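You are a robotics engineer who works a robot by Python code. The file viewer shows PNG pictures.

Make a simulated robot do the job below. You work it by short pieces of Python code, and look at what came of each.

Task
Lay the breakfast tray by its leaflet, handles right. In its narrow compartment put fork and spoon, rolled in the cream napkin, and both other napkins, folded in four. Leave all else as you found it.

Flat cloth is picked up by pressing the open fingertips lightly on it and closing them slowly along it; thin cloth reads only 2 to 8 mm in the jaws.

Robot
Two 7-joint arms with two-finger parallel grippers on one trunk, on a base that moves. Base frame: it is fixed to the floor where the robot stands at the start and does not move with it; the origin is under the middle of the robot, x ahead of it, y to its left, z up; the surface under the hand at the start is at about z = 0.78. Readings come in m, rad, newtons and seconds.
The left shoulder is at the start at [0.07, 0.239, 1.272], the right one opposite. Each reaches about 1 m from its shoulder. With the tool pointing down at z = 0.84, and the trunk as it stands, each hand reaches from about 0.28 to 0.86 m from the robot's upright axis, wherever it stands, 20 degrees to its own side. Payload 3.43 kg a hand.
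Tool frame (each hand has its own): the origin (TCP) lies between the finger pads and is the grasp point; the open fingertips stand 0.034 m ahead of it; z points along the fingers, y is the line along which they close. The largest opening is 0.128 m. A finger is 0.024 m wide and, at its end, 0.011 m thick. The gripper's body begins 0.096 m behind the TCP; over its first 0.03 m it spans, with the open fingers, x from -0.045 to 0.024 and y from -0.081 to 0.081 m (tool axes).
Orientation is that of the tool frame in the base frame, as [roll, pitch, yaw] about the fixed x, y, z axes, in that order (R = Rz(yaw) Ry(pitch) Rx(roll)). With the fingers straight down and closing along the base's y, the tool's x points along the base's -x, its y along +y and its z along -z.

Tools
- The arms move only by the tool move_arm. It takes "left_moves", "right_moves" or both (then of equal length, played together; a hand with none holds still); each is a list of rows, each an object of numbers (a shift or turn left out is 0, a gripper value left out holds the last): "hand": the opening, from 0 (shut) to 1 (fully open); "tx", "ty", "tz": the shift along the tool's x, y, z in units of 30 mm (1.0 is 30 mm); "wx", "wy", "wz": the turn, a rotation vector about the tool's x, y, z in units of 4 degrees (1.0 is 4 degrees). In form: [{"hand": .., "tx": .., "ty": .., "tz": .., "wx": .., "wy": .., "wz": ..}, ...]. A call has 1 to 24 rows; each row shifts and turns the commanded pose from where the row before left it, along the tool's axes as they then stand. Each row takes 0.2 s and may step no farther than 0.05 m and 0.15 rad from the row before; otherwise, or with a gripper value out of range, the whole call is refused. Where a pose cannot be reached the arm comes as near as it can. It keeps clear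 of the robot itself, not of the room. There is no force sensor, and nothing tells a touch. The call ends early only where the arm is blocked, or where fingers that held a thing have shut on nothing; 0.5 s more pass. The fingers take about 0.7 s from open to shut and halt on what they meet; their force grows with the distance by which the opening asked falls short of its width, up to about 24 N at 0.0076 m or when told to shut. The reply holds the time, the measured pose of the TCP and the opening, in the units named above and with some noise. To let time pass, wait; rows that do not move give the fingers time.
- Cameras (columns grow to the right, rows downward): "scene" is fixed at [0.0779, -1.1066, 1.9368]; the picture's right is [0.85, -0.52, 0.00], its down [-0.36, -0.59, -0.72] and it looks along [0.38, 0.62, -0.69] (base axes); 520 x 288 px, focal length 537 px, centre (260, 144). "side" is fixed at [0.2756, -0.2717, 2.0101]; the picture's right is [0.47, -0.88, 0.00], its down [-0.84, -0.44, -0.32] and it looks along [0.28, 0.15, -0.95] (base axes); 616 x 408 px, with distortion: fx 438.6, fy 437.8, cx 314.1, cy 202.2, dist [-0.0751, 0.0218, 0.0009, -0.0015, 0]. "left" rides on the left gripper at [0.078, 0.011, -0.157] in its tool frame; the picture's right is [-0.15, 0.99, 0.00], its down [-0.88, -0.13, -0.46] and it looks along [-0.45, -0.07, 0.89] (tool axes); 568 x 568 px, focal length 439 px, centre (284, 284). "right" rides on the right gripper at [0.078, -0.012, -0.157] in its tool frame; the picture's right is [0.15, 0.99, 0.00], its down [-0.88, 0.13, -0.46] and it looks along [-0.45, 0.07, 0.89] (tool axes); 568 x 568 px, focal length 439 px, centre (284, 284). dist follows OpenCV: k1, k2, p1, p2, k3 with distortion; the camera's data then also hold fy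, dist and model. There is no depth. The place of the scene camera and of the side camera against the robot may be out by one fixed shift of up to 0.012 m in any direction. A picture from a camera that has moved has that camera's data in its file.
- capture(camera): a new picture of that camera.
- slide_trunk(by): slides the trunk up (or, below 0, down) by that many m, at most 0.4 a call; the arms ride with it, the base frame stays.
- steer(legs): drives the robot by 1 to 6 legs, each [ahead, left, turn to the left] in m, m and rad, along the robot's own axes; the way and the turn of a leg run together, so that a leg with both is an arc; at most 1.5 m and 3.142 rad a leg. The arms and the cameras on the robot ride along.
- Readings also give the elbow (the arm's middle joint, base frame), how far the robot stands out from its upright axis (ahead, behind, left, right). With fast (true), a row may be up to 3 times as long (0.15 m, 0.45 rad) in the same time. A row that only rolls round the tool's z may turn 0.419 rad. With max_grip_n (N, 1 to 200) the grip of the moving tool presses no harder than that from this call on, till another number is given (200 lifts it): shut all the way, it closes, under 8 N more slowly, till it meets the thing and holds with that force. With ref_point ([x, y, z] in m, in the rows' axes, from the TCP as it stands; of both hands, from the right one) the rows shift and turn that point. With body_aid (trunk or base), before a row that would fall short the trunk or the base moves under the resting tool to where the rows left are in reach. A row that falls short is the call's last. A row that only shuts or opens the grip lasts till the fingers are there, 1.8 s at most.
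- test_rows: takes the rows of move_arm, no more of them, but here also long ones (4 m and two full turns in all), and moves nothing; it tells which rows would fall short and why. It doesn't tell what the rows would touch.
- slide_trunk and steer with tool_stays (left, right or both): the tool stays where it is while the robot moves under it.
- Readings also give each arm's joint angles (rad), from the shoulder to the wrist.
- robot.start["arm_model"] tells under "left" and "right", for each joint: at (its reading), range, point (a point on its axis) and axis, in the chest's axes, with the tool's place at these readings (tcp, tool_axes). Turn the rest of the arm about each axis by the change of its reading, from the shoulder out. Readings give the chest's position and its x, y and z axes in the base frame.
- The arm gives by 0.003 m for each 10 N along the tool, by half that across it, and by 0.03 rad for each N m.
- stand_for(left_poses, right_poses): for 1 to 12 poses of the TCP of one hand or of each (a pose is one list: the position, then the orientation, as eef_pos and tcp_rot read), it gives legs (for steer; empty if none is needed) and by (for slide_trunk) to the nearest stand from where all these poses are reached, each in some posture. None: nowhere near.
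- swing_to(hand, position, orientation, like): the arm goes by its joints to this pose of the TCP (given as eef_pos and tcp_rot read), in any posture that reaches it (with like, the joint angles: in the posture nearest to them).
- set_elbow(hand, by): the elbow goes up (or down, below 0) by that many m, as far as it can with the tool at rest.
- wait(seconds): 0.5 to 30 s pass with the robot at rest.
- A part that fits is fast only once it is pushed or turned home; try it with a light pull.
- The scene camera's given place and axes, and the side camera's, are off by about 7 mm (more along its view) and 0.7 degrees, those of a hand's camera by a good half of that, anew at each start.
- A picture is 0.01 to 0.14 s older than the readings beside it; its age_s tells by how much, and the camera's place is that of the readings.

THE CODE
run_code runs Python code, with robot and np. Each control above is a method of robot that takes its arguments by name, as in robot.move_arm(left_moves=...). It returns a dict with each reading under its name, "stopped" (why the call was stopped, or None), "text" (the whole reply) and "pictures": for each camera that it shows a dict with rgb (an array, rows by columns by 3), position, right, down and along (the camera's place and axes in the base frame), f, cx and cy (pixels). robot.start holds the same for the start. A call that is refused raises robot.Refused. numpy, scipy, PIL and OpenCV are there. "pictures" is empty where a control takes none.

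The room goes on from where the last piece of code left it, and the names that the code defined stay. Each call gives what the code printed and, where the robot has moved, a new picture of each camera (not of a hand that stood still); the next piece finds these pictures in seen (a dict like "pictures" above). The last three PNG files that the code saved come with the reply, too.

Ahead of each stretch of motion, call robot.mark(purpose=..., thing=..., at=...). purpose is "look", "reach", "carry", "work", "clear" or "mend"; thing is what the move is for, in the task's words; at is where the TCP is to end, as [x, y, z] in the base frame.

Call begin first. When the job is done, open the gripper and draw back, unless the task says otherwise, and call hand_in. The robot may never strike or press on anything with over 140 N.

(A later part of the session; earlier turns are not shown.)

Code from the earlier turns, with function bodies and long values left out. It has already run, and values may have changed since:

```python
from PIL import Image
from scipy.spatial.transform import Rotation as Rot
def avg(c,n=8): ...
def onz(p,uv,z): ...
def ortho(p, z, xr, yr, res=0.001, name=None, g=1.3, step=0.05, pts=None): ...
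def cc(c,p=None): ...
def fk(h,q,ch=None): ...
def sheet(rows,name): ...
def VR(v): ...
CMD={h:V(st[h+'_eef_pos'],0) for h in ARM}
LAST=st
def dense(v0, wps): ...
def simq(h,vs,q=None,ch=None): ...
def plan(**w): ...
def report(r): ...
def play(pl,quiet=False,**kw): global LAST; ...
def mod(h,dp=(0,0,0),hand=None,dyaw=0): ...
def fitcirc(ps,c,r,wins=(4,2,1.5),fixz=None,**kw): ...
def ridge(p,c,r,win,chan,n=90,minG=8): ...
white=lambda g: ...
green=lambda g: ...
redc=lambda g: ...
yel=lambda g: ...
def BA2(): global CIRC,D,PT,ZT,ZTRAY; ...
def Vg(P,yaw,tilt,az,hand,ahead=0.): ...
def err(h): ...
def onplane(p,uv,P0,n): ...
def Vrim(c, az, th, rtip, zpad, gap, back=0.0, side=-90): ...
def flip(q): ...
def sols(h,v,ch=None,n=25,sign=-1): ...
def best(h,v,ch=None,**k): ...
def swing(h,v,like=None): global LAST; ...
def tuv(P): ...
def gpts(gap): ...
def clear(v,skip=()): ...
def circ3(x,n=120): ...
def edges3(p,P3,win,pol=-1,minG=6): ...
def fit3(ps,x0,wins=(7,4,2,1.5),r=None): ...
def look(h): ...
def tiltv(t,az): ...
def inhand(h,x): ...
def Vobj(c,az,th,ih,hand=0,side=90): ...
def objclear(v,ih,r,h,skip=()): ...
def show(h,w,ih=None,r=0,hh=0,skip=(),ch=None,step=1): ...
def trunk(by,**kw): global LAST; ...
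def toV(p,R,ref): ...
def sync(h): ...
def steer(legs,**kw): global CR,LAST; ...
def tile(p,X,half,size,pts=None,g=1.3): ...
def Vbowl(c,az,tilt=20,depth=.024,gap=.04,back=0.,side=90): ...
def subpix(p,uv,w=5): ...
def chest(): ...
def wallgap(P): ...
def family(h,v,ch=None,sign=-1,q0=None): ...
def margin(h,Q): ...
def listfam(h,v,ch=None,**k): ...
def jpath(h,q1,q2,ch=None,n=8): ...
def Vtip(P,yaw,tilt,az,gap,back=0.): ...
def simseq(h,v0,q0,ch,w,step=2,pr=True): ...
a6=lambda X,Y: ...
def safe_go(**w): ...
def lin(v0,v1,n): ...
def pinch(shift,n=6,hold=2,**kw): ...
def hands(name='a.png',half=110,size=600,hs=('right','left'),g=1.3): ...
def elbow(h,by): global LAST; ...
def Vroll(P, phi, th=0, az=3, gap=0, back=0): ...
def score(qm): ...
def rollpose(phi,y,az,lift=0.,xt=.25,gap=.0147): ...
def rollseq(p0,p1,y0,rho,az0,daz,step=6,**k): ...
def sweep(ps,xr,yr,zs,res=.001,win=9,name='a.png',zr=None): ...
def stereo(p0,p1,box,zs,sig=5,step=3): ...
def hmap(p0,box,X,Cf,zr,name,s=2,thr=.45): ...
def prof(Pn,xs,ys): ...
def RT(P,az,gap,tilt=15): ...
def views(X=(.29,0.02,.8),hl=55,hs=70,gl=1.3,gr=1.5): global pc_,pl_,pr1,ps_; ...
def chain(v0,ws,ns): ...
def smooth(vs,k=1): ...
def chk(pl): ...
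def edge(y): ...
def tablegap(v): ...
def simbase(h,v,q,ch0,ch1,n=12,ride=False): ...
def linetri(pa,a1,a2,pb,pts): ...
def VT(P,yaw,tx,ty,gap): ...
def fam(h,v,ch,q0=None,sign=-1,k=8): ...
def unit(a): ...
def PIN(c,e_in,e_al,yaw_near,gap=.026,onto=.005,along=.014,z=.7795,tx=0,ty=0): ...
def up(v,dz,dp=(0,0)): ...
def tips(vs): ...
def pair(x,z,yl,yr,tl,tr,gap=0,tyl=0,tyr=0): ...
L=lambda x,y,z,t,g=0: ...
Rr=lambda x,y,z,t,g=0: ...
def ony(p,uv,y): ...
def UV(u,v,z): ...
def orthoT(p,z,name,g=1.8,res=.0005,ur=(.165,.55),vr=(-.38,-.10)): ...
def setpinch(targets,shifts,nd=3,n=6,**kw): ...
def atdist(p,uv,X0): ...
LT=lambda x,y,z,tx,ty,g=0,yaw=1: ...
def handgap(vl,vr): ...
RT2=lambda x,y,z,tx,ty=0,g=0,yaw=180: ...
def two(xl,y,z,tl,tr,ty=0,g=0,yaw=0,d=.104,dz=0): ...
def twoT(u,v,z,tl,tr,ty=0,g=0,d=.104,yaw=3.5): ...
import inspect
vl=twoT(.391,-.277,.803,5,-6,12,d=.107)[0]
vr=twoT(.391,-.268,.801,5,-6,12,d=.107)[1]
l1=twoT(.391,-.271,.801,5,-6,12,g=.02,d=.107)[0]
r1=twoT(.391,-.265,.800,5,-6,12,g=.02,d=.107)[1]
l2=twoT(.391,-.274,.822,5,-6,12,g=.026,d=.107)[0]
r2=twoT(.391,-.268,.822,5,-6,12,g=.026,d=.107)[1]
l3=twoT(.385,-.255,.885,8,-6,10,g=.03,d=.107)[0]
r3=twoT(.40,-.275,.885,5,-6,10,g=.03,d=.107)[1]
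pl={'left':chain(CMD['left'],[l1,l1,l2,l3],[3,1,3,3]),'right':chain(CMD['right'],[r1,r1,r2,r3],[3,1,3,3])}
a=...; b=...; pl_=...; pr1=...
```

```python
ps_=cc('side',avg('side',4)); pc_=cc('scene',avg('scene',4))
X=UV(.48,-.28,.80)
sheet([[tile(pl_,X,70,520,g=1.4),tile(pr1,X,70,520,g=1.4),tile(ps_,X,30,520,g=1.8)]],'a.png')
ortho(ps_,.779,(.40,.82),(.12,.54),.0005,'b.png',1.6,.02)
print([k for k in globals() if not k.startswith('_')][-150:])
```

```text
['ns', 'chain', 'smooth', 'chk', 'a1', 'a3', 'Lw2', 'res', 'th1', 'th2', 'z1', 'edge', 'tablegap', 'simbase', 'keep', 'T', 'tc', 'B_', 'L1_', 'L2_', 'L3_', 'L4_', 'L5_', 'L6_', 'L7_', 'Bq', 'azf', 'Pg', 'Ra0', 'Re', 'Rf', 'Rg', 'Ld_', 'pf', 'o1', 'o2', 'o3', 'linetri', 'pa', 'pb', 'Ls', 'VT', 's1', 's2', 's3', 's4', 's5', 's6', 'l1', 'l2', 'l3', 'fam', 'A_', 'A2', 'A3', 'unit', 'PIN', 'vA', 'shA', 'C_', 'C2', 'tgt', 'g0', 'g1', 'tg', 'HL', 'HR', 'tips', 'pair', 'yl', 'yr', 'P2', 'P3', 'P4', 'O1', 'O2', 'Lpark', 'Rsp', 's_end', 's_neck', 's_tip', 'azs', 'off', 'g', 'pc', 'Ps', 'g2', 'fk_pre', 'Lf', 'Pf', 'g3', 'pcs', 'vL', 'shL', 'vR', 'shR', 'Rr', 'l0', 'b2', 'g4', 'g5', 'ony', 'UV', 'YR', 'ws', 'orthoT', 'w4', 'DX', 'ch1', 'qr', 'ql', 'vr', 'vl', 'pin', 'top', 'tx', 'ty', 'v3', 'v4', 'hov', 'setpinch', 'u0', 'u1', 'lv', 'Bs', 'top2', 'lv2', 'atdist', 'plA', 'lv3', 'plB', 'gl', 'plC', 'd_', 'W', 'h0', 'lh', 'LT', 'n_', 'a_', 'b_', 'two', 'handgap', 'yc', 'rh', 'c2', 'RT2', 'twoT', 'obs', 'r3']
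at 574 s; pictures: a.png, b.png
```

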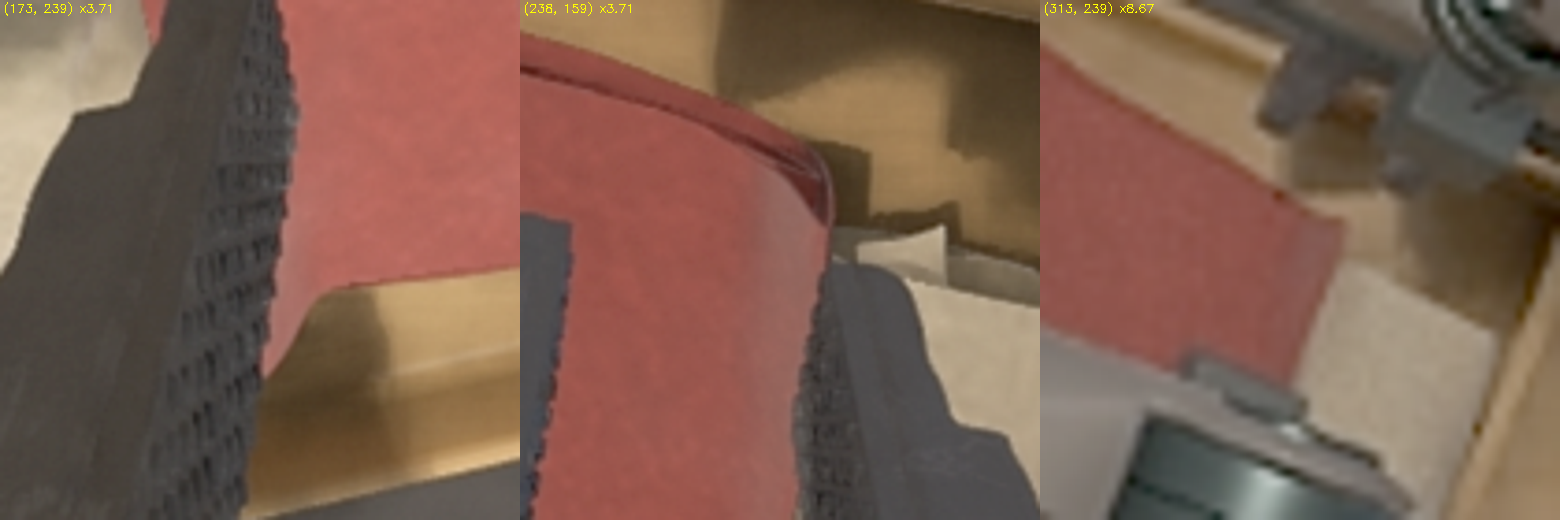

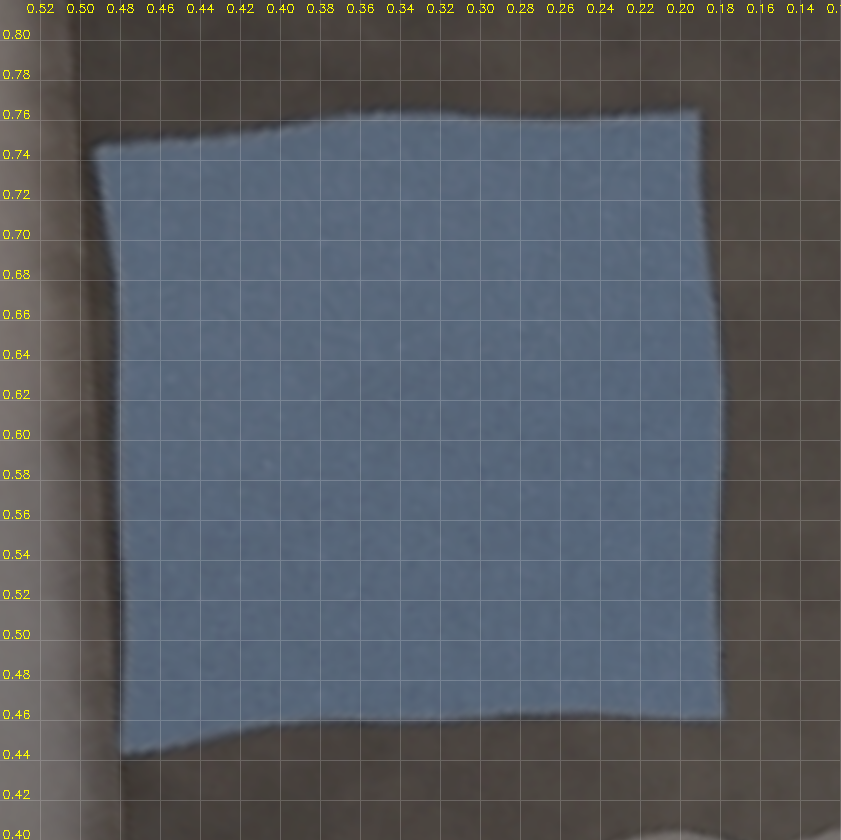

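```python
import dis
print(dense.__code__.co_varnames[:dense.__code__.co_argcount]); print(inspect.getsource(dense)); 
ch=np.array(LAST['chest position']); q0=np.array(LAST['left_joint angles'])
print([ (round(j['range'][0],2),round(j['range'][1],2)) for j in robot.start['arm_model']['left']['joints']] if 'joints' in robot.start['arm_model']['left'] else robot.start['arm_model']['left'])
def runseq(h,v0,q,ws,ch,n=8):
    for nm,w in ws:
        vs=lin(v0,w,n); Q,E,EL=simq(h,vs,q,ch); q=Q[-1]; v0=w
        print('%-8s'%nm,q.round(2),'err',E.max().round(4),'elb',EL[-1].round(2),'wall',wallgap(EL).min().round(3))
    return v0,q
seqL=[('hovNR',LT(.477,.20,.84,0,0,.036,0)),('pin',LT(.477,.215,.779,0,0,0,0)),('drag',LT(.222,-.03,.785,0,0,0,0)),('up',LT(.222,-.05,.83,0,0,.03,0)),
('hovNL',L(.225,.215,.83,0,.036)),('pinNL',L(.24,.215,.779,0)),('top',L(.35,.215,.88,15)),('end',L(.47,.215,.792,15)),('mid',LT(.375,.08,.83,5,0,.04,0)),('pin2',LT(.375,.08,.779,5,0,0,0)),('lift',LT(.375,.08,.95,5,0,0,0)),
('rim',twoT(.22,-.066,.927,5,-6)[0]),('in',twoT(.22,-.268,.80,5,-6,12)[0])]
runseq('left',CMD['left'],q0,seqL,ch);
```

```text
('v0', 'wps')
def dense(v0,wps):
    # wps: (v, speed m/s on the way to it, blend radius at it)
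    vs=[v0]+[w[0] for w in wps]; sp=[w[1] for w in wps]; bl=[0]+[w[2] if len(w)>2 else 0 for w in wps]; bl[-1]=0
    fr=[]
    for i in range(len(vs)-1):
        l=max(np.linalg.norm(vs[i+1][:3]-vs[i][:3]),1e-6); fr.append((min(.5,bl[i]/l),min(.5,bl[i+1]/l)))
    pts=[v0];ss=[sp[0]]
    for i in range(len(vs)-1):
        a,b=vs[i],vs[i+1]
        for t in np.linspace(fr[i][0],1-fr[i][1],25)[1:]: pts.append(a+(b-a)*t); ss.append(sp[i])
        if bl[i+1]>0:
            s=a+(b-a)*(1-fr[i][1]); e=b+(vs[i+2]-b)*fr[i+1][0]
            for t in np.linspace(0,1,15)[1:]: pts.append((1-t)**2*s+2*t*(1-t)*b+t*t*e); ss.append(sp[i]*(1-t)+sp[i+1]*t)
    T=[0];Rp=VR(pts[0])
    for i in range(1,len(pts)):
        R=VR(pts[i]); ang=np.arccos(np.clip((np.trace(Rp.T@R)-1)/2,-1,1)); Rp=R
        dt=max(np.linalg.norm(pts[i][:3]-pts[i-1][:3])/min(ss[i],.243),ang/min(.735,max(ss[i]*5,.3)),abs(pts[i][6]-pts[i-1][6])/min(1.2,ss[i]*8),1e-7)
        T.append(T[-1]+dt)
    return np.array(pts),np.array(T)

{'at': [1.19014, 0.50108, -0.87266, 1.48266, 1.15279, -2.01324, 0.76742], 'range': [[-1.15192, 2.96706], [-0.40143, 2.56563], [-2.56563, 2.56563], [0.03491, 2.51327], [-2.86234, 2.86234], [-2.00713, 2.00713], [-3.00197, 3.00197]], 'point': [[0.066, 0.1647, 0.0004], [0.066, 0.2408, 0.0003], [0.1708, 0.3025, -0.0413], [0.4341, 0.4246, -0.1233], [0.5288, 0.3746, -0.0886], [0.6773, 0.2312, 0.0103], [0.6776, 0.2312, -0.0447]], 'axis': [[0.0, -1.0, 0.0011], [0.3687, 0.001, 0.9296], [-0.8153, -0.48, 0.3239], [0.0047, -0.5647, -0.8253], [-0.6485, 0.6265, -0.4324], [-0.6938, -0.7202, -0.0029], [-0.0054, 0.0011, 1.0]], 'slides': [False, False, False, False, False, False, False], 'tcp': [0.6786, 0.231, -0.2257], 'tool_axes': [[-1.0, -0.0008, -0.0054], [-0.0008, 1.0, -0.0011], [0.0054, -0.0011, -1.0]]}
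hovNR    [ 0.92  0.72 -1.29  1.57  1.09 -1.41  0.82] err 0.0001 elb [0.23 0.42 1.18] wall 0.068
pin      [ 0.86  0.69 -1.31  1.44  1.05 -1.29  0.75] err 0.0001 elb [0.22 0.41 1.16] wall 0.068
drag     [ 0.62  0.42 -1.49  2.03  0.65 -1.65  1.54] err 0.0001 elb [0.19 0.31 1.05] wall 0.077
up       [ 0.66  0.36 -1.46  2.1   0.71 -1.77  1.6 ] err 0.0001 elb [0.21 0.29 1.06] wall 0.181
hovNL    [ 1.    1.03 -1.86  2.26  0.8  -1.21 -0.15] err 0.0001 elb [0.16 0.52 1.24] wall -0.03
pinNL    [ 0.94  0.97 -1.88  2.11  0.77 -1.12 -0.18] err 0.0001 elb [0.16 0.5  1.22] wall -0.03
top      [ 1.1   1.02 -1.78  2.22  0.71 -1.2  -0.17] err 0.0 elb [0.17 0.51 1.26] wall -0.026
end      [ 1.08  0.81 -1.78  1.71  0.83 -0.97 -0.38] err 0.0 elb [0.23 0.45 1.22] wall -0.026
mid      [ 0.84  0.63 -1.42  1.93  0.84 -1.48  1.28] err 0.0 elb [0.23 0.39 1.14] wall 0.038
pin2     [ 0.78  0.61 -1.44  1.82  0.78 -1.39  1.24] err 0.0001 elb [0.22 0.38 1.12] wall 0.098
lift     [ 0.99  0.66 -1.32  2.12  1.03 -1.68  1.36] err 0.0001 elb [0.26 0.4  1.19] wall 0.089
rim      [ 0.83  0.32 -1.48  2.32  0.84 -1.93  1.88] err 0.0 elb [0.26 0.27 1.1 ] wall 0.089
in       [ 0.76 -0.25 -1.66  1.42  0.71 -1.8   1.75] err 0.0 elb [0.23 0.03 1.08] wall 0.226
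at 574 s; pictures: none, as the robot has not moved
```

```python
vh=seqL[0][1]
F=family('left',vh,ch,sign=-1,q0=q0); EL=np.array([fk('left',q,ch)[2][3] for q in F]); o=np.argsort(EL[:,1])
for i in o[np.linspace(0,len(o)-1,12).astype(int)]: print(F[i].round(2),EL[i].round(2),wallgap(EL[i]).round(2))
for yy in (.33,.28):
    i=np.argmin(np.abs(EL[:,1]-yy)+10*(EL[:,2]>1.2)); print('---',F[i].round(2),EL[i].round(2)); runseq('left',vh,F[i],seqL[1:],ch)
```

```text
[ 0.42  0.07  0.    1.57  0.07 -1.99 -0.01] [0.16 0.2  1.  ] 0.29
[ 0.42  0.19 -0.14  1.57  0.24 -1.97  0.14] [0.16 0.24 1.01] 0.25
[ 0.46  0.34 -0.34  1.57  0.47 -1.9   0.34] [0.16 0.29 1.03] 0.19
[ 0.51  0.44 -0.51  1.57  0.62 -1.82  0.47] [0.17 0.33 1.05] 0.15
[ 1.62  0.52 -2.5   1.57  1.64 -0.67  1.  ] [0.34 0.36 1.37] 0.14
[ 0.62  0.57 -0.76  1.57  0.81 -1.69  0.62] [0.19 0.38 1.09] 0.11
[ 0.69  0.62 -0.89  1.57  0.89 -1.62  0.68] [0.2  0.39 1.11] 0.1
[ 1.45  0.65 -2.17  1.57  1.45 -0.91  0.99] [0.31 0.4  1.32] 0.09
[ 1.37  0.69 -2.03  1.57  1.39 -1.    0.97] [0.29 0.41 1.3 ] 0.08
[ 0.89  0.71 -1.23  1.57  1.06 -1.44  0.81] [0.23 0.42 1.17] 0.07
[ 1.2   0.73 -1.74  1.57  1.27 -1.16  0.93] [0.27 0.43 1.25] 0.07
[ 1.11  0.74 -1.6   1.57  1.21 -1.24  0.9 ] [0.26 0.43 1.23] 0.06
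--- [ 0.51  0.44 -0.51  1.57  0.62 -1.82  0.47] [0.17 0.33 1.05]
pin      [ 0.48  0.44 -0.53  1.44  0.59 -1.67  0.4 ] err 0.0001 elb [0.16 0.33 1.04] wall 0.153
drag     [ 0.1   0.2  -0.84  2.03  0.22 -1.95  0.92] err 0.0001 elb [0.02 0.22 0.96] wall 0.155
up       [ 0.35  0.27 -1.09  2.1   0.47 -1.99  1.26] err 0.0001 elb [0.11 0.25 0.99] wall 0.232
hovNL    [ 0.59  1.04 -1.34  2.26  0.79 -1.4  -0.34] err 0.0 elb [0.09 0.52 1.18] wall -0.035
pinNL    [ 0.55  0.98 -1.37  2.11  0.75 -1.31 -0.39] err 0.0001 elb [0.1  0.5  1.16] wall -0.035
top      [ 0.7   1.01 -1.27  2.22  0.7  -1.37 -0.37] err 0.0001 elb [0.12 0.51 1.19] wall -0.027
end      [ 0.75  0.8  -1.28  1.71  0.75 -1.17 -0.61] err 0.0 elb [0.18 0.45 1.15] wall -0.027
mid      [ 0.5   0.52 -0.94  1.93  0.64 -1.73  1.  ] err 0.0 elb [0.16 0.35 1.05] wall 0.037
pin2     [ 0.46  0.5  -0.97  1.82  0.59 -1.62  0.96] err 0.0001 elb [0.14 0.35 1.04] wall 0.133
lift     [ 0.66  0.52 -0.87  2.12  0.84 -1.99  1.13] err 0.0001 elb [0.2  0.36 1.09] wall 0.132
rim      [ 0.77  0.31 -1.41  2.32  0.8  -1.99  1.83] err 0.0 elb [0.25 0.26 1.08] wall 0.133
in       [ 0.72 -0.25 -1.62  1.42  0.66 -1.83  1.71] err 0.0 elb [0.22 0.03 1.07] wall 0.228
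--- [ 0.45  0.3  -0.29  1.57  0.41 -1.92  0.29] [0.16 0.28 1.02]
pin      [ 0.41  0.3  -0.3   1.44  0.4  -1.76  0.24] err 0.0001 elb [0.15 0.28 1.02] wall 0.202
drag     [-0.03  0.05 -0.65  2.03  0.03 -1.98  0.66] err 0.0001 elb [-0.03  0.17  0.95] wall 0.202
up       [ 0.35  0.27 -1.09  2.1   0.47 -1.99  1.26] err 0.0002 elb [0.11 0.25 0.99] wall 0.232
hovNL    [ 0.59  1.04 -1.34  2.26  0.79 -1.4  -0.34] err 0.0 elb [0.09 0.52 1.18] wall -0.035
pinNL    [ 0.55  0.98 -1.37  2.11  0.75 -1.31 -0.39] err 0.0001 elb [0.1  0.5  1.16] wall -0.035
top      [ 0.7   1.01 -1.27  2.22  0.7  -1.37 -0.37] err 0.0001 elb [0.12 0.51 1.19] wall -0.027
end      [ 0.75  0.8  -1.28  1.71  0.75 -1.17 -0.61] err 0.0 elb [0.18 0.45 1.15] wall -0.027
mid      [ 0.5   0.52 -0.94  1.93  0.64 -1.73  1.  ] err 0.0 elb [0.16 0.35 1.05] wall 0.037
pin2     [ 0.46  0.5  -0.97  1.82  0.59 -1.62  0.96] err 0.0001 elb [0.14 0.35 1.04] wall 0.133
lift     [ 0.66  0.52 -0.87  2.12  0.84 -1.99  1.13] err 0.0001 elb [0.2  0.36 1.09] wall 0.132
rim      [ 0.77  0.31 -1.41  2.32  0.8  -1.99  1.83] err 0.0 elb [0.25 0.26 1.08] wall 0.133
in       [ 0.72 -0.25 -1.62  1.42  0.66 -1.83  1.71] err 0.0 elb [0.22 0.03 1.07] wall 0.228
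at 574 s; pictures: none, as the robot has not moved
```

```python
vh=L(.484,.21,.85,4,.036)
F=family('left',vh,ch,sign=-1,q0=q0); EL=np.array([fk('left',q,ch)[2][3] for q in F]); o=np.argsort(EL[:,1])
seq2=[('pin',L(.50,.21,.779,0)),('drag',L(.245,-.035,.785,3)),('up',L(.215,-.035,.83,3,.03)),
('hovNL',L(.225,.215,.82,3,.036)),('pinNL',L(.24,.215,.779,0)),('top',L(.35,.215,.88,15)),('end',L(.47,.215,.792,15)),('mid',LT(.375,.08,.83,8,0,.04,0)),('pin2',LT(.375,.08,.779,5,0,0,0))]
for yy in (.30,.24,.18):
    i=np.argmin(np.abs(EL[:,1]-yy)+10*(EL[:,2]>1.2)); print('---',F[i].round(2),EL[i].round(2)); runseq('left',vh,F[i],seq2,ch)
```

```text
--- [ 0.44  0.35 -0.31  1.63  0.44 -1.87 -1.25] [0.15 0.3  1.03]
pin      [ 0.48  0.3  -0.34  1.35  0.42 -1.72 -1.32] err 0.0002 elb [0.17 0.28 1.03] wall 0.185
drag     [ 0.01  0.07 -0.69  2.01  0.03 -1.93 -0.87] err 0.0002 elb [-0.02  0.17  0.95] wall 0.205
up       [ 0.29  0.3  -1.08  2.17  0.38 -1.99 -0.34] err 0.0001 elb [0.09 0.26 0.99] wall 0.218
hovNL    [ 0.13  0.92 -0.81  2.27  0.65 -1.57 -0.57] err 0.0 elb [0.01 0.49 1.11] wall -0.013
pinNL    [ 0.16  0.86 -0.83  2.11  0.67 -1.52 -0.64] err 0.0 elb [0.02 0.47 1.09] wall -0.013
top      [ 0.32  0.87 -0.75  2.22  0.64 -1.58 -0.63] err 0.0 elb [0.07 0.48 1.11] wall 0.002
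end      [ 0.46  0.68 -0.81  1.71  0.61 -1.37 -0.86] err 0.0 elb [0.13 0.41 1.08] wall 0.004
mid      [ 0.21  0.24 -0.48  1.97  0.26 -1.91  0.56] err 0.0 elb [0.07 0.25 0.98] wall 0.071
pin2     [ 0.2   0.23 -0.49  1.82  0.26 -1.81  0.54] err 0.0001 elb [0.07 0.24 0.97] wall 0.231
--- [ 0.4   0.19 -0.1   1.63  0.23 -1.94 -1.45] [0.15 0.24 1.01]
pin      [ 0.44  0.17 -0.13  1.35  0.21 -1.77 -1.49] err 0.0002 elb [0.16 0.23 1.01] wall 0.244
drag     [-0.1  -0.09 -0.51  2.01 -0.16 -1.92 -1.14] err 0.0002 elb [-0.06  0.11  0.96] wall 0.254
up       [-0.22 -0.27 -0.42  2.17 -0.38 -1.99 -1.38] err 0.0001 elb [-0.11  0.04  0.98] wall 0.363
hovNL    [-0.09 -0.31  0.43  2.27 -0.24 -1.99 -2.15] err 0.0001 elb [-0.06  0.04  0.97] wall 0.416
pinNL    [-0.07 -0.3   0.43  2.11 -0.26 -1.91 -2.12] err 0.0001 elb [-0.04  0.05  0.97] wall 0.422
top      [ 0.12 -0.29  0.41  2.22 -0.22 -1.96 -2.12] err 0.0 elb [0.03 0.05 0.97] wall 0.422
end      [ 0.28 -0.24  0.42  1.71 -0.22 -1.62 -2.02] err 0.0 elb [0.1  0.08 0.99] wall 0.406
mid      [ 0.1  -0.38  0.12  1.97 -0.39 -1.85 -0.26] err 0.0 elb [0.03 0.01 0.99] wall 0.406
pin2     [ 0.1  -0.36  0.15  1.82 -0.37 -1.76 -0.23] err 0.0001 elb [0.03 0.01 0.98] wall 0.462
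--- [ 0.4   0.03  0.09  1.63 -0.   -1.96 -1.67] [0.15 0.18 1.  ]
pin      [ 0.44  0.03  0.08  1.35 -0.01 -1.79 -1.66] err 0.0002 elb [0.17 0.18 1.01] wall 0.306
drag     [-0.19 -0.28 -0.33  2.01 -0.36 -1.85 -1.4 ] err 0.0002 elb [-0.09  0.03  0.97] wall 0.307
up       [-0.23 -0.3  -0.39  2.17 -0.41 -1.97 -1.42] err 0.0001 elb [-0.11  0.03  0.98] wall 0.437
hovNL    [-0.09 -0.31  0.43  2.27 -0.24 -1.99 -2.15] err 0.0001 elb [-0.06  0.05  0.97] wall 0.415
pinNL    [-0.07 -0.3   0.43  2.11 -0.26 -1.91 -2.12] err 0.0001 elb [-0.04  0.05  0.97] wall 0.422
top      [ 0.12 -0.29  0.41  2.22 -0.22 -1.96 -2.11] err 0.0 elb [0.03 0.05 0.97] wall 0.422
end      [ 0.28 -0.24  0.42  1.71 -0.22 -1.62 -2.02] err 0.0 elb [0.1  0.08 0.99] wall 0.405
mid      [ 0.1  -0.38  0.12  1.97 -0.39 -1.85 -0.26] err 0.0 elb [0.03 0.01 0.99] wall 0.405
pin2     [ 0.1  -0.36  0.15  1.82 -0.37 -1.76 -0.23] err 0.0001 elb [0.03 0.01 0.98] wall 0.462
at 574 s; pictures: none, as the robot has not moved
```

```python
fam('left',L(.235,.215,.779,0,.036),ch,q0=q0,k=14)
seq2=[('pin',L(.50,.21,.779,0)),('drag',L(.255,-.035,.786,8)),('up',L(.225,-.035,.815,12,.03)),
('hovNL',L(.235,.215,.812,10,.036)),('setNL',L(.235,.215,.779,0,.036)),('pinNL',L(.25,.215,.779,0)),('top',L(.36,.215,.88,18)),('end',L(.475,.215,.792,15)),('mid',LT(.385,.08,.82,8,0,.04,0)),('pin2',LT(.385,.08,.779,5,0,0,0))]
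for yy in (.26,.24,.22):
    i=np.argmin(np.abs(EL[:,1]-yy)+10*(EL[:,2]>1.2)); print('---',F[i].round(2),EL[i].round(2)); runseq('left',vh,F[i],seq2,ch)
```

```text
[-0.03 -0.38  0.52  2.12 -0.33 -1.88 -2.24] [-0.03  0.02  0.98] 0.45
   [-0.1  -0.24  0.37  2.12 -0.2  -1.93 -2.04] [-0.06  0.07  0.96] 0.4
   [-0.16 -0.06  0.2   2.12 -0.03 -1.95 -1.79] [-0.08  0.14  0.95] 0.32
   [-0.18  0.14  0.04  2.12  0.15 -1.94 -1.54] [-0.09  0.22  0.96] 0.25
   [-0.17  0.33 -0.13  2.12  0.31 -1.88 -1.29] [-0.08  0.3   0.98] 0.17
   [-0.12  0.53 -0.31  2.12  0.46 -1.79 -1.05] [-0.06  0.37  1.  ] 0.1
   [-0.03  0.7  -0.53  2.12  0.58 -1.67 -0.84] [-0.03  0.43  1.04] 0.05
   [ 0.04  0.78 -0.65  2.12  0.62 -1.61 -0.75] [-0.01  0.45  1.06] 0.03
   [ 0.12  0.84 -0.78  2.12  0.66 -1.55 -0.66] [0.01 0.47 1.08] 0.01
   [ 0.21  0.89 -0.92  2.12  0.68 -1.48 -0.59] [0.03 0.48 1.1 ] -0.0
   [ 0.31  0.93 -1.06  2.12  0.71 -1.43 -0.52] [0.05 0.49 1.12] -0.01
   [ 0.97  0.97 -1.92  2.12  0.76 -1.11 -0.15] [0.17 0.5  1.22] -0.01
   [ 0.86  0.98 -1.78  2.12  0.76 -1.16 -0.22] [0.15 0.5  1.2 ] -0.02
   [ 0.7   0.99 -1.56  2.12  0.75 -1.24 -0.3 ] [0.12 0.5  1.18] -0.02
--- [ 0.41  0.23 -0.15  1.63  0.28 -1.93 -1.4 ] [0.15 0.26 1.01]
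pin      [ 0.45  0.2  -0.18  1.35  0.26 -1.76 -1.44] err 0.0002 elb [0.16 0.24 1.02] wall 0.229
drag     [-0.1  -0.04 -0.57  2.03 -0.16 -1.85 -1.07] err 0.0002 elb [-0.06  0.13  0.95] wall 0.242
up       [-0.17 -0.01 -0.64  2.18 -0.25 -1.86 -1.05] err 0.0001 elb [-0.09  0.14  0.96] wall 0.331
hovNL    [-0.27  0.38 -0.12  2.28  0.29 -1.77 -1.23] err 0.0001 elb [-0.12  0.32  0.99] wall 0.15
setNL    [-0.17  0.36 -0.15  2.12  0.34 -1.87 -1.25] err 0.0001 elb [-0.08  0.31  0.98] wall 0.15
pinNL    [-0.13  0.36 -0.16  2.09  0.34 -1.88 -1.25] err 0.0001 elb [-0.07  0.31  0.98] wall 0.16
top      [ 0.02  0.36 -0.13  2.22  0.32 -1.85 -1.25] err 0.0 elb [-0.01  0.31  0.98] wall 0.162
end      [ 0.23  0.3  -0.21  1.69  0.28 -1.6  -1.34] err 0.0 elb [0.08 0.28 0.99] wall 0.164
mid      [ 0.11 -0.3   0.05  1.92 -0.31 -1.86 -0.15] err 0.0 elb [0.03 0.04 0.98] wall 0.198
pin2     [ 0.11 -0.29  0.07  1.79 -0.29 -1.79 -0.13] err 0.0 elb [0.03 0.04 0.98] wall 0.433
--- [ 0.4   0.19 -0.1   1.63  0.23 -1.94 -1.45] [0.15 0.24 1.01]
pin      [ 0.44  0.17 -0.13  1.35  0.21 -1.77 -1.49] err 0.0002 elb [0.16 0.23 1.01] wall 0.244
drag     [-0.12 -0.08 -0.52  2.03 -0.21 -1.83 -1.13] err 0.0002 elb [-0.07  0.11  0.96] wall 0.254
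up       [-0.2  -0.06 -0.59  2.18 -0.28 -1.84 -1.11] err 0.0001 elb [-0.11  0.12  0.96] wall 0.348
hovNL    [-0.27  0.32 -0.07  2.28  0.26 -1.79 -1.31] err 0.0001 elb [-0.13  0.29  0.98] wall 0.174
setNL    [-0.18  0.3  -0.1   2.12  0.29 -1.89 -1.32] err 0.0001 elb [-0.09  0.29  0.97] wall 0.174
pinNL    [-0.14  0.3  -0.11  2.09  0.29 -1.9  -1.32] err 0.0001 elb [-0.07  0.29  0.97] wall 0.182
top      [ 0.01  0.3  -0.08  2.22  0.28 -1.87 -1.32] err 0.0 elb [-0.01  0.29  0.97] wall 0.184
end      [ 0.23  0.25 -0.15  1.69  0.24 -1.61 -1.4 ] err 0.0 elb [0.08 0.27 0.98] wall 0.186
mid      [ 0.11 -0.35  0.1   1.92 -0.36 -1.84 -0.22] err 0.0 elb [0.03 0.02 0.98] wall 0.215
pin2     [ 0.12 -0.33  0.12  1.79 -0.34 -1.77 -0.19] err 0.0 elb [0.03 0.03 0.98] wall 0.451
--- [ 0.4   0.15 -0.05  1.63  0.17 -1.95 -1.51] [0.15 0.23 1.  ]
pin      [ 0.44  0.13 -0.08  1.35  0.16 -1.78 -1.53] err 0.0002 elb [0.16 0.22 1.01] wall 0.26
drag     [-0.15 -0.13 -0.48  2.03 -0.25 -1.82 -1.2 ] err 0.0002 elb [-0.08  0.09  0.96] wall 0.267
up       [-0.24 -0.1  -0.55  2.18 -0.32 -1.82 -1.18] err 0.0001 elb [-0.12  0.1   0.96] wall 0.367
hovNL    [-0.28  0.25 -0.02  2.28  0.22 -1.81 -1.39] err 0.0001 elb [-0.13  0.27  0.97] wall 0.198
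setNL    [-0.18  0.25 -0.05  2.12  0.24 -1.91 -1.39] err 0.0001 elb [-0.09  0.27  0.97] wall 0.198
pinNL    [-0.14  0.24 -0.06  2.09  0.25 -1.92 -1.4 ] err 0.0001 elb [-0.07  0.26  0.96] wall 0.204
top      [ 0.01  0.25 -0.03  2.22  0.24 -1.89 -1.39] err 0.0 elb [-0.01  0.27  0.97] wall 0.206
end      [ 0.22  0.21 -0.1   1.69  0.2  -1.63 -1.45] err 0.0 elb [0.08 0.25 0.98] wall 0.208
mid      [ 0.12 -0.38  0.13  1.92 -0.39 -1.82 -0.26] err 0.0002 elb [0.03 0.01 0.99] wall 0.232
pin2     [ 0.12 -0.37  0.16  1.79 -0.37 -1.76 -0.23] err 0.0002 elb [0.04 0.01 0.99] wall 0.463
at 574 s; pictures: none, as the robot has not moved
```

```python
vh=L(.484,.212,.845,5,.03)
F=family('left',vh,ch,sign=-1,q0=q0); EL=np.array([fk('left',q,ch)[2][3] for q in F])
i=np.argmin(np.abs(EL[:,1]-.265)+10*(EL[:,2]>1.2)); qh=F[i]; print(qh.round(2),EL[i].round(3))
for t in np.linspace(0,1,11):
    q=q0+(qh-q0)*t; P,R,J=fk('left',q,ch); print((P+R[:,2]*.034).round(3),R[:,2].round(2),R[:,0].round(2),J[3].round(2))
print(Rot.from_matrix(VR(vh)).as_euler('xyz'),LAST['left_tcp_rot'] if 'left_tcp_rot' in LAST else [k for k in LAST]); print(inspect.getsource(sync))
```

```text
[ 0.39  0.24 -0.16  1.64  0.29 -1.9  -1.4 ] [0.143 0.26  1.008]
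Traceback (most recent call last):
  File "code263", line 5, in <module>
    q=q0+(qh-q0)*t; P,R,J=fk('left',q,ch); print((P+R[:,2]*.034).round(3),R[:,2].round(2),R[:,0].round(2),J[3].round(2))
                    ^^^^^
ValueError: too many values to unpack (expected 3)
at 574 s; pictures: none, as the robot has not moved
```

```python
for t in np.linspace(0,1,11):
    q=q0+(qh-q0)*t; o_=fk('left',q,ch); P,R,J=o_[:3]; print((P+R[:,2]*.034).round(3),R[:,2].round(2),R[:,0].round(2),J[3].round(2))
print(Rot.from_matrix(VR(vh)).as_euler('xyz'),[k for k in LAST])
```

```text
[ 0.396 -0.231  0.888] [ 0.14  0.17 -0.97] [-0.99 -0.05 -0.15] [0.3  0.06 1.15]
[ 0.407 -0.223  0.891] [ 0.1   0.11 -0.99] [-0.99  0.14 -0.09] [0.29 0.07 1.13]
[ 0.423 -0.207  0.894] [ 0.08  0.05 -1.  ] [-0.95  0.31 -0.06] [0.28 0.09 1.11]
[ 0.44  -0.182  0.894] [ 0.06 -0.01 -1.  ] [-0.88  0.47 -0.05] [0.27 0.11 1.09]
[ 0.459 -0.148  0.891] [ 0.05 -0.05 -1.  ] [-0.79  0.61 -0.07] [0.26 0.13 1.08]
[ 0.476 -0.106  0.886] [ 0.05 -0.07 -1.  ] [-0.68  0.73 -0.09] [0.24 0.15 1.06]
[ 0.49  -0.055  0.879] [ 0.06 -0.09 -0.99] [-0.56  0.82 -0.11] [0.22 0.17 1.05]
[0.499 0.003 0.87 ] [ 0.07 -0.09 -0.99] [-0.43  0.9  -0.11] [0.21 0.2  1.04]
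[0.502 0.068 0.861] [ 0.08 -0.07 -0.99] [-0.29  0.95 -0.09] [0.19 0.22 1.02]
[0.497 0.138 0.852] [ 0.09 -0.04 -1.  ] [-0.14  0.99 -0.05] [0.17 0.24 1.01]
[0.484 0.212 0.845] [ 0.09  0.   -1.  ] [ 0.  1. -0.] [0.14 0.26 1.01]
[3.05432619 0.         1.57079633] ['stopped', 'text', 't', 'left_eef_pos', 'left_tcp_rot', 'left_finger_gap', 'left_joint angles', 'left_elbow', 'right_eef_pos', 'right_tcp_rot', 'right_finger_gap', 'right_joint angles', 'right_elbow', "left joints allow a turn about the tool's z of", "right joints allow a turn about the tool's z of", 'trunk travel left (down, up)', 'robot x, y, heading', 'stands out', 'chest position', 'chest axes', 'pictures']
at 574 s; pictures: none, as the robot has not moved
```

```python
v_=CMD['left'].copy()
for t in np.linspace(0,.6,13):
    q=q0+(qh-q0)*t; P,R=fk('left',q,ch)[:2]; v_=toV(P,R,v_); print(round(t,2),round(handgap(v_,CMD['right']),3),end='; ')
print(); print(LAST['trunk travel left (down, up)'],LAST['stands out'])
```

```text
0.0 0.068; 0.05 0.058; 0.1 0.046; 0.15 0.035; 0.2 0.025; 0.25 0.019; 0.3 0.017; 0.35 0.018; 0.4 0.024; 0.45 0.034; 0.5 0.049; 0.55 0.07; 0.6 0.097; 
[-0.862, 0.078] [0.76, 0.3, 0.31, 0.52]
at 574 s; pictures: none, as the robot has not moved
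```

```python
v1=LT(.415,-.10,.885,8,4,.03,0)
pl={'left':lin(CMD['left'],v1,3)}
robot.mark(purpose='reach',thing='blue napkin',at=list(vh[:3]))
if chk(pl):
    play(pl,quiet=True)
    r=robot.swing_to(hand='left',position=list(vh[:3]),orientation=list(Rot.from_matrix(VR(vh)).as_euler('xyz')),like=list(qh)); LAST=r
    CMD['left']=vh.copy(); report(r); print(r['text'][:200])
    pl_=cc('left',avg('left',2)); ps_=cc('side',avg('side',3))
    ortho(pl_,.7795,(.42,.60),(.13,.31),.00025,'a.png',1.4,.01)
```

```text
every row is in reach
left ik 0.0001 q [ 0.95  0.19 -1.42  1.7   0.82 -1.72  1.42] dq 0.15 wall 0.284 step 0.045 0.039 ('rim3', 78.8, 'zf', 0.8835, 'zb', 1.0056) zb 0.9977
left [0.4806 0.2128 0.8789] err mm [-0.4  0.8  0. ] deg [0.1 0.2 0.1] gap 0.029 q [ 0.39  0.26 -0.19  1.65  0.32 -1.9  -1.36] elb [0.14, 0.27, 1.011]
right [ 0.5263 -0.249   0.9186] err mm [-0.1  0.4  0.3] deg [0.  0.  0.2] gap 0.03 q [ 1.26  0.56 -1.68  1.37 -1.58  1.2   0.73] elb [0.317, -0.512, 1.264]
t 579.8 chest [-0.1115, -0.0756, 1.3816] stopped None
t: 579.8
left_eef_pos: [0.4806, 0.2128, 0.8789]
left_tcp_rot: [3.058, -0.002, 1.573]
left_finger_gap: 0.029
left_joint angles: [0.393, 0.264, -0.187, 1.648, 0.321, -1.895, -1.361]
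left_elbow: [0.14, 0
at 580 s; pictures: scene, left, side, a.png
```

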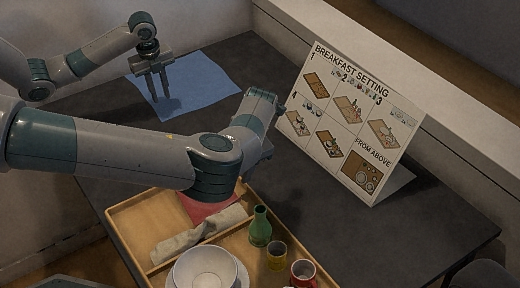

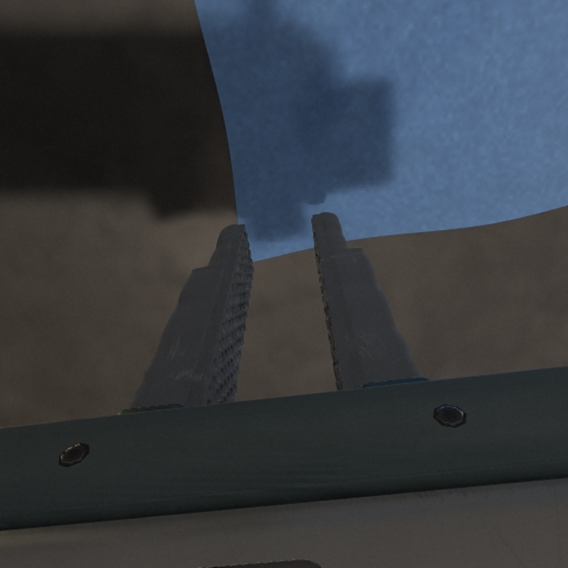

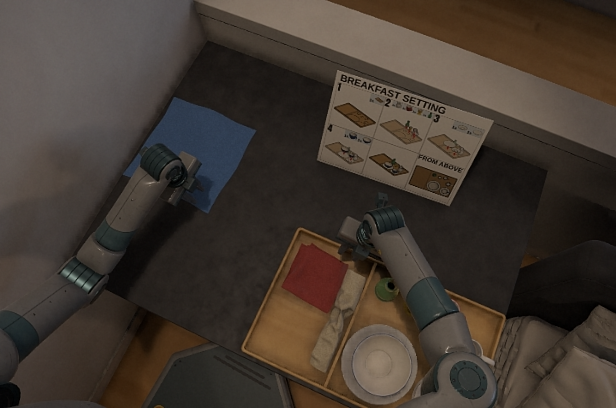

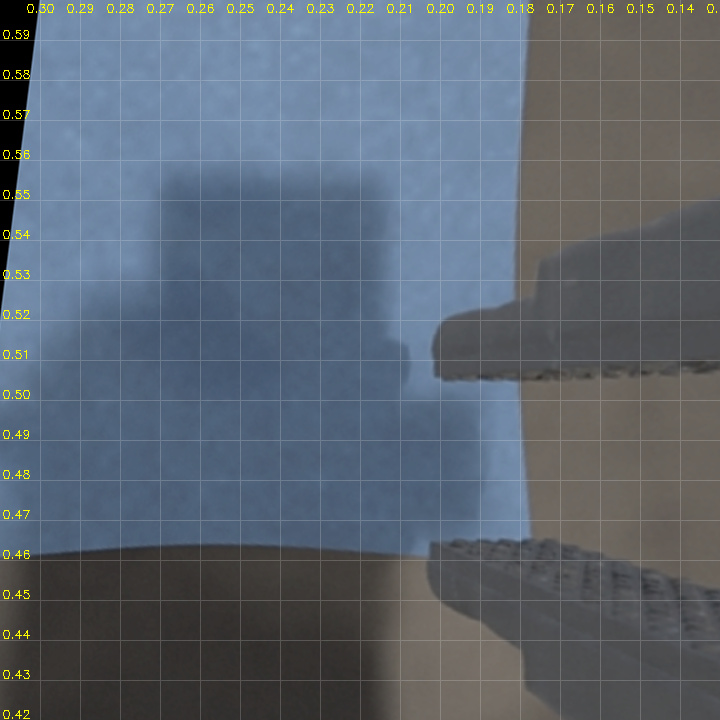

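```python
vL,shL=PIN(np.array([.461,.177]),np.array([1,0.]),np.array([0,1.]),-90,gap=.034,onto=.006,along=.026,z=.779)
print(vL,shL)
robot.mark(purpose='reach',thing='blue napkin',at=list(vL[:3]+shL))
setpinch({'left':vL},{'left':shL},4,6,max_grip_n=8)
views((.49,.2,.79),40,40)
```

```text
[  0.484      0.203      0.813    -90.         0.         0.
   0.265625] [0.0153 0.     0.    ]
left [0.5001 0.2027 0.8156] err mm [ 0.8 -0.3  2.6] deg [ 0.1  0.2 -0.2] gap 0.0036 q [ 0.46  0.23 -0.24  1.37  0.31 -1.77 -1.39] elb [0.164, 0.254, 1.019]
right [ 0.5261 -0.2493  0.9187] err mm [-0.3  0.1  0.4] deg [0.  0.  0.2] gap 0.03 q [ 1.26  0.56 -1.68  1.37 -1.58  1.2   0.73] elb [0.317, -0.511, 1.264]
t 582.8 chest [-0.112, -0.0759, 1.3816] stopped None
at 583 s; pictures: scene, left, side, a.png
```

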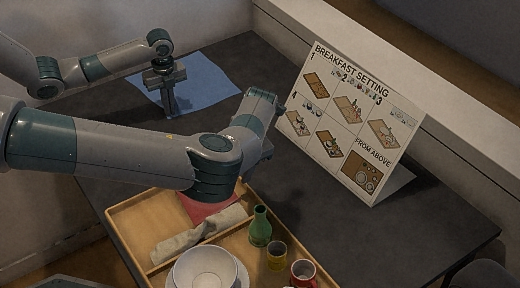

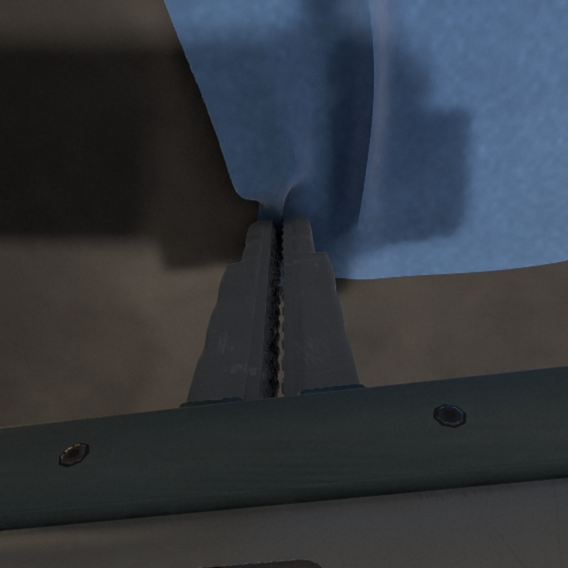

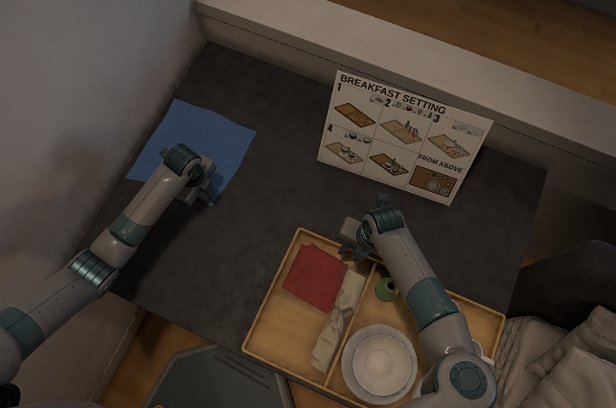

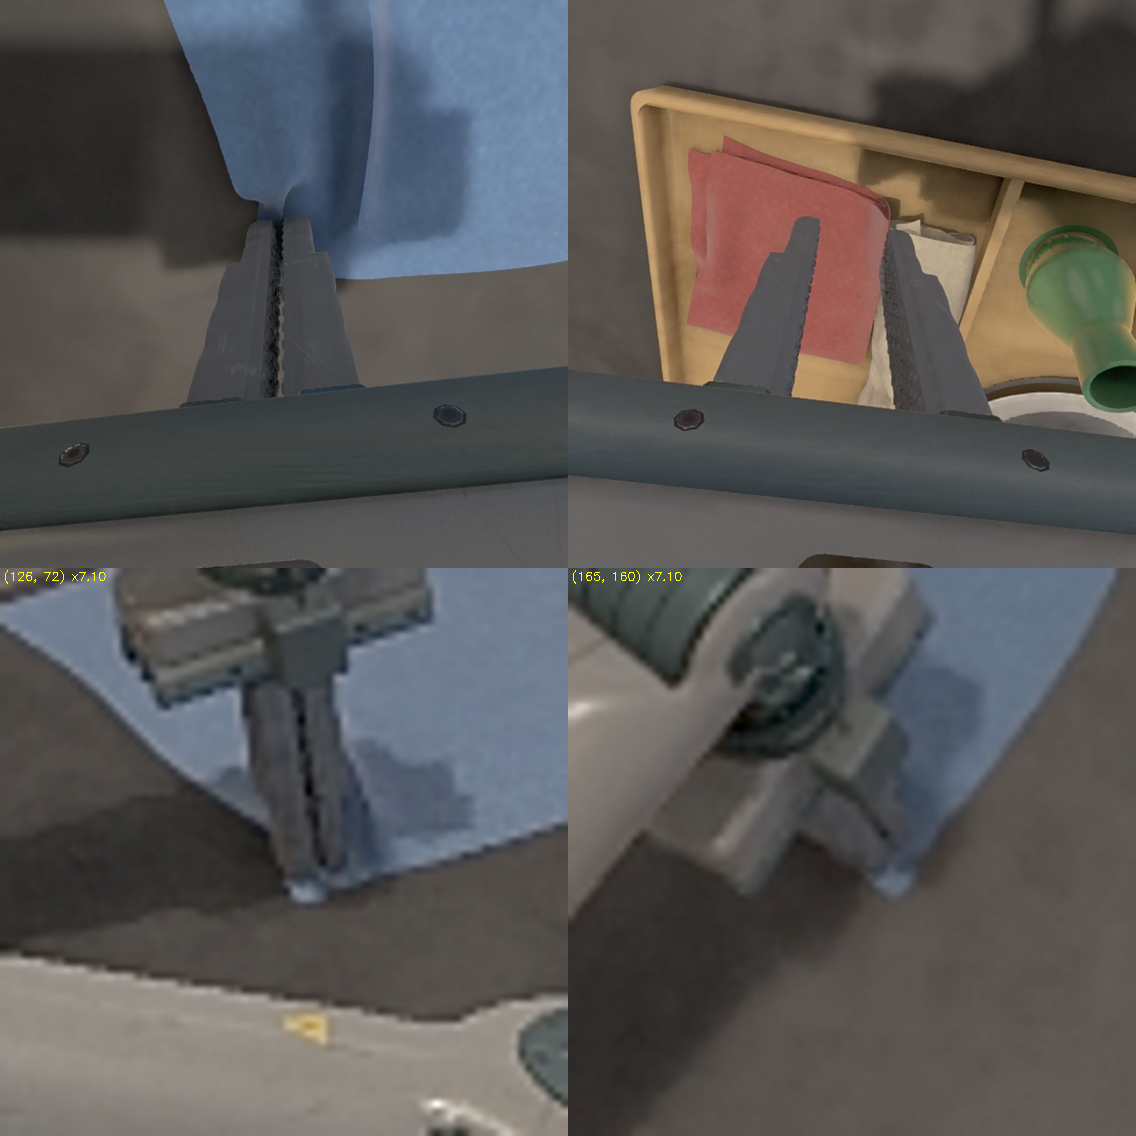

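```python
w=[(L(.492,.195,.789,2),.05,.008),(L(.375,.066,.789,5),.14,.08),(L(.232,-.034,.788,8),.12)]
pl=plan(left=w)
if chk(pl):
    robot.mark(purpose='carry',thing='blue napkin',at=list(w[-1][0][:3]))
    play(pl,max_grip_n=8)
    views((.33,.08,.79),90,90)
    ortho(ps_,.78,(.16,.60),(-.12,.32),.0006,'b.png',1.6,.02)
```

```text
every row is in reach
left ik 0.0 q [-0.11  0.02 -0.64  2.08 -0.14 -1.86 -0.99] dq 0.08 wall 0.232 step 0.028 0.023 ('rim3', 49.3, 'zf', 0.7885, 'zb', 0.9078) zb 0.9078
left [ 0.2283 -0.0338  0.8218] err mm [1.  0.2 0.1] deg [-0.   0.3  0. ] gap 0.0019 q [-0.12  0.01 -0.62  2.08 -0.15 -1.86 -1.  ] elb [-0.073, 0.1491, 0.954]
right [ 0.5264 -0.2497  0.9184] err mm [ 0.  -0.3  0.1] deg [0.  0.  0.2] gap 0.03 q [ 1.26  0.55 -1.68  1.36 -1.57  1.2   0.73] elb [0.317, -0.51, 1.264]
t 586.4 chest [-0.1129, -0.0765, 1.3819] stopped None
at 586 s; pictures: scene, left, side, a.png, b.png
```

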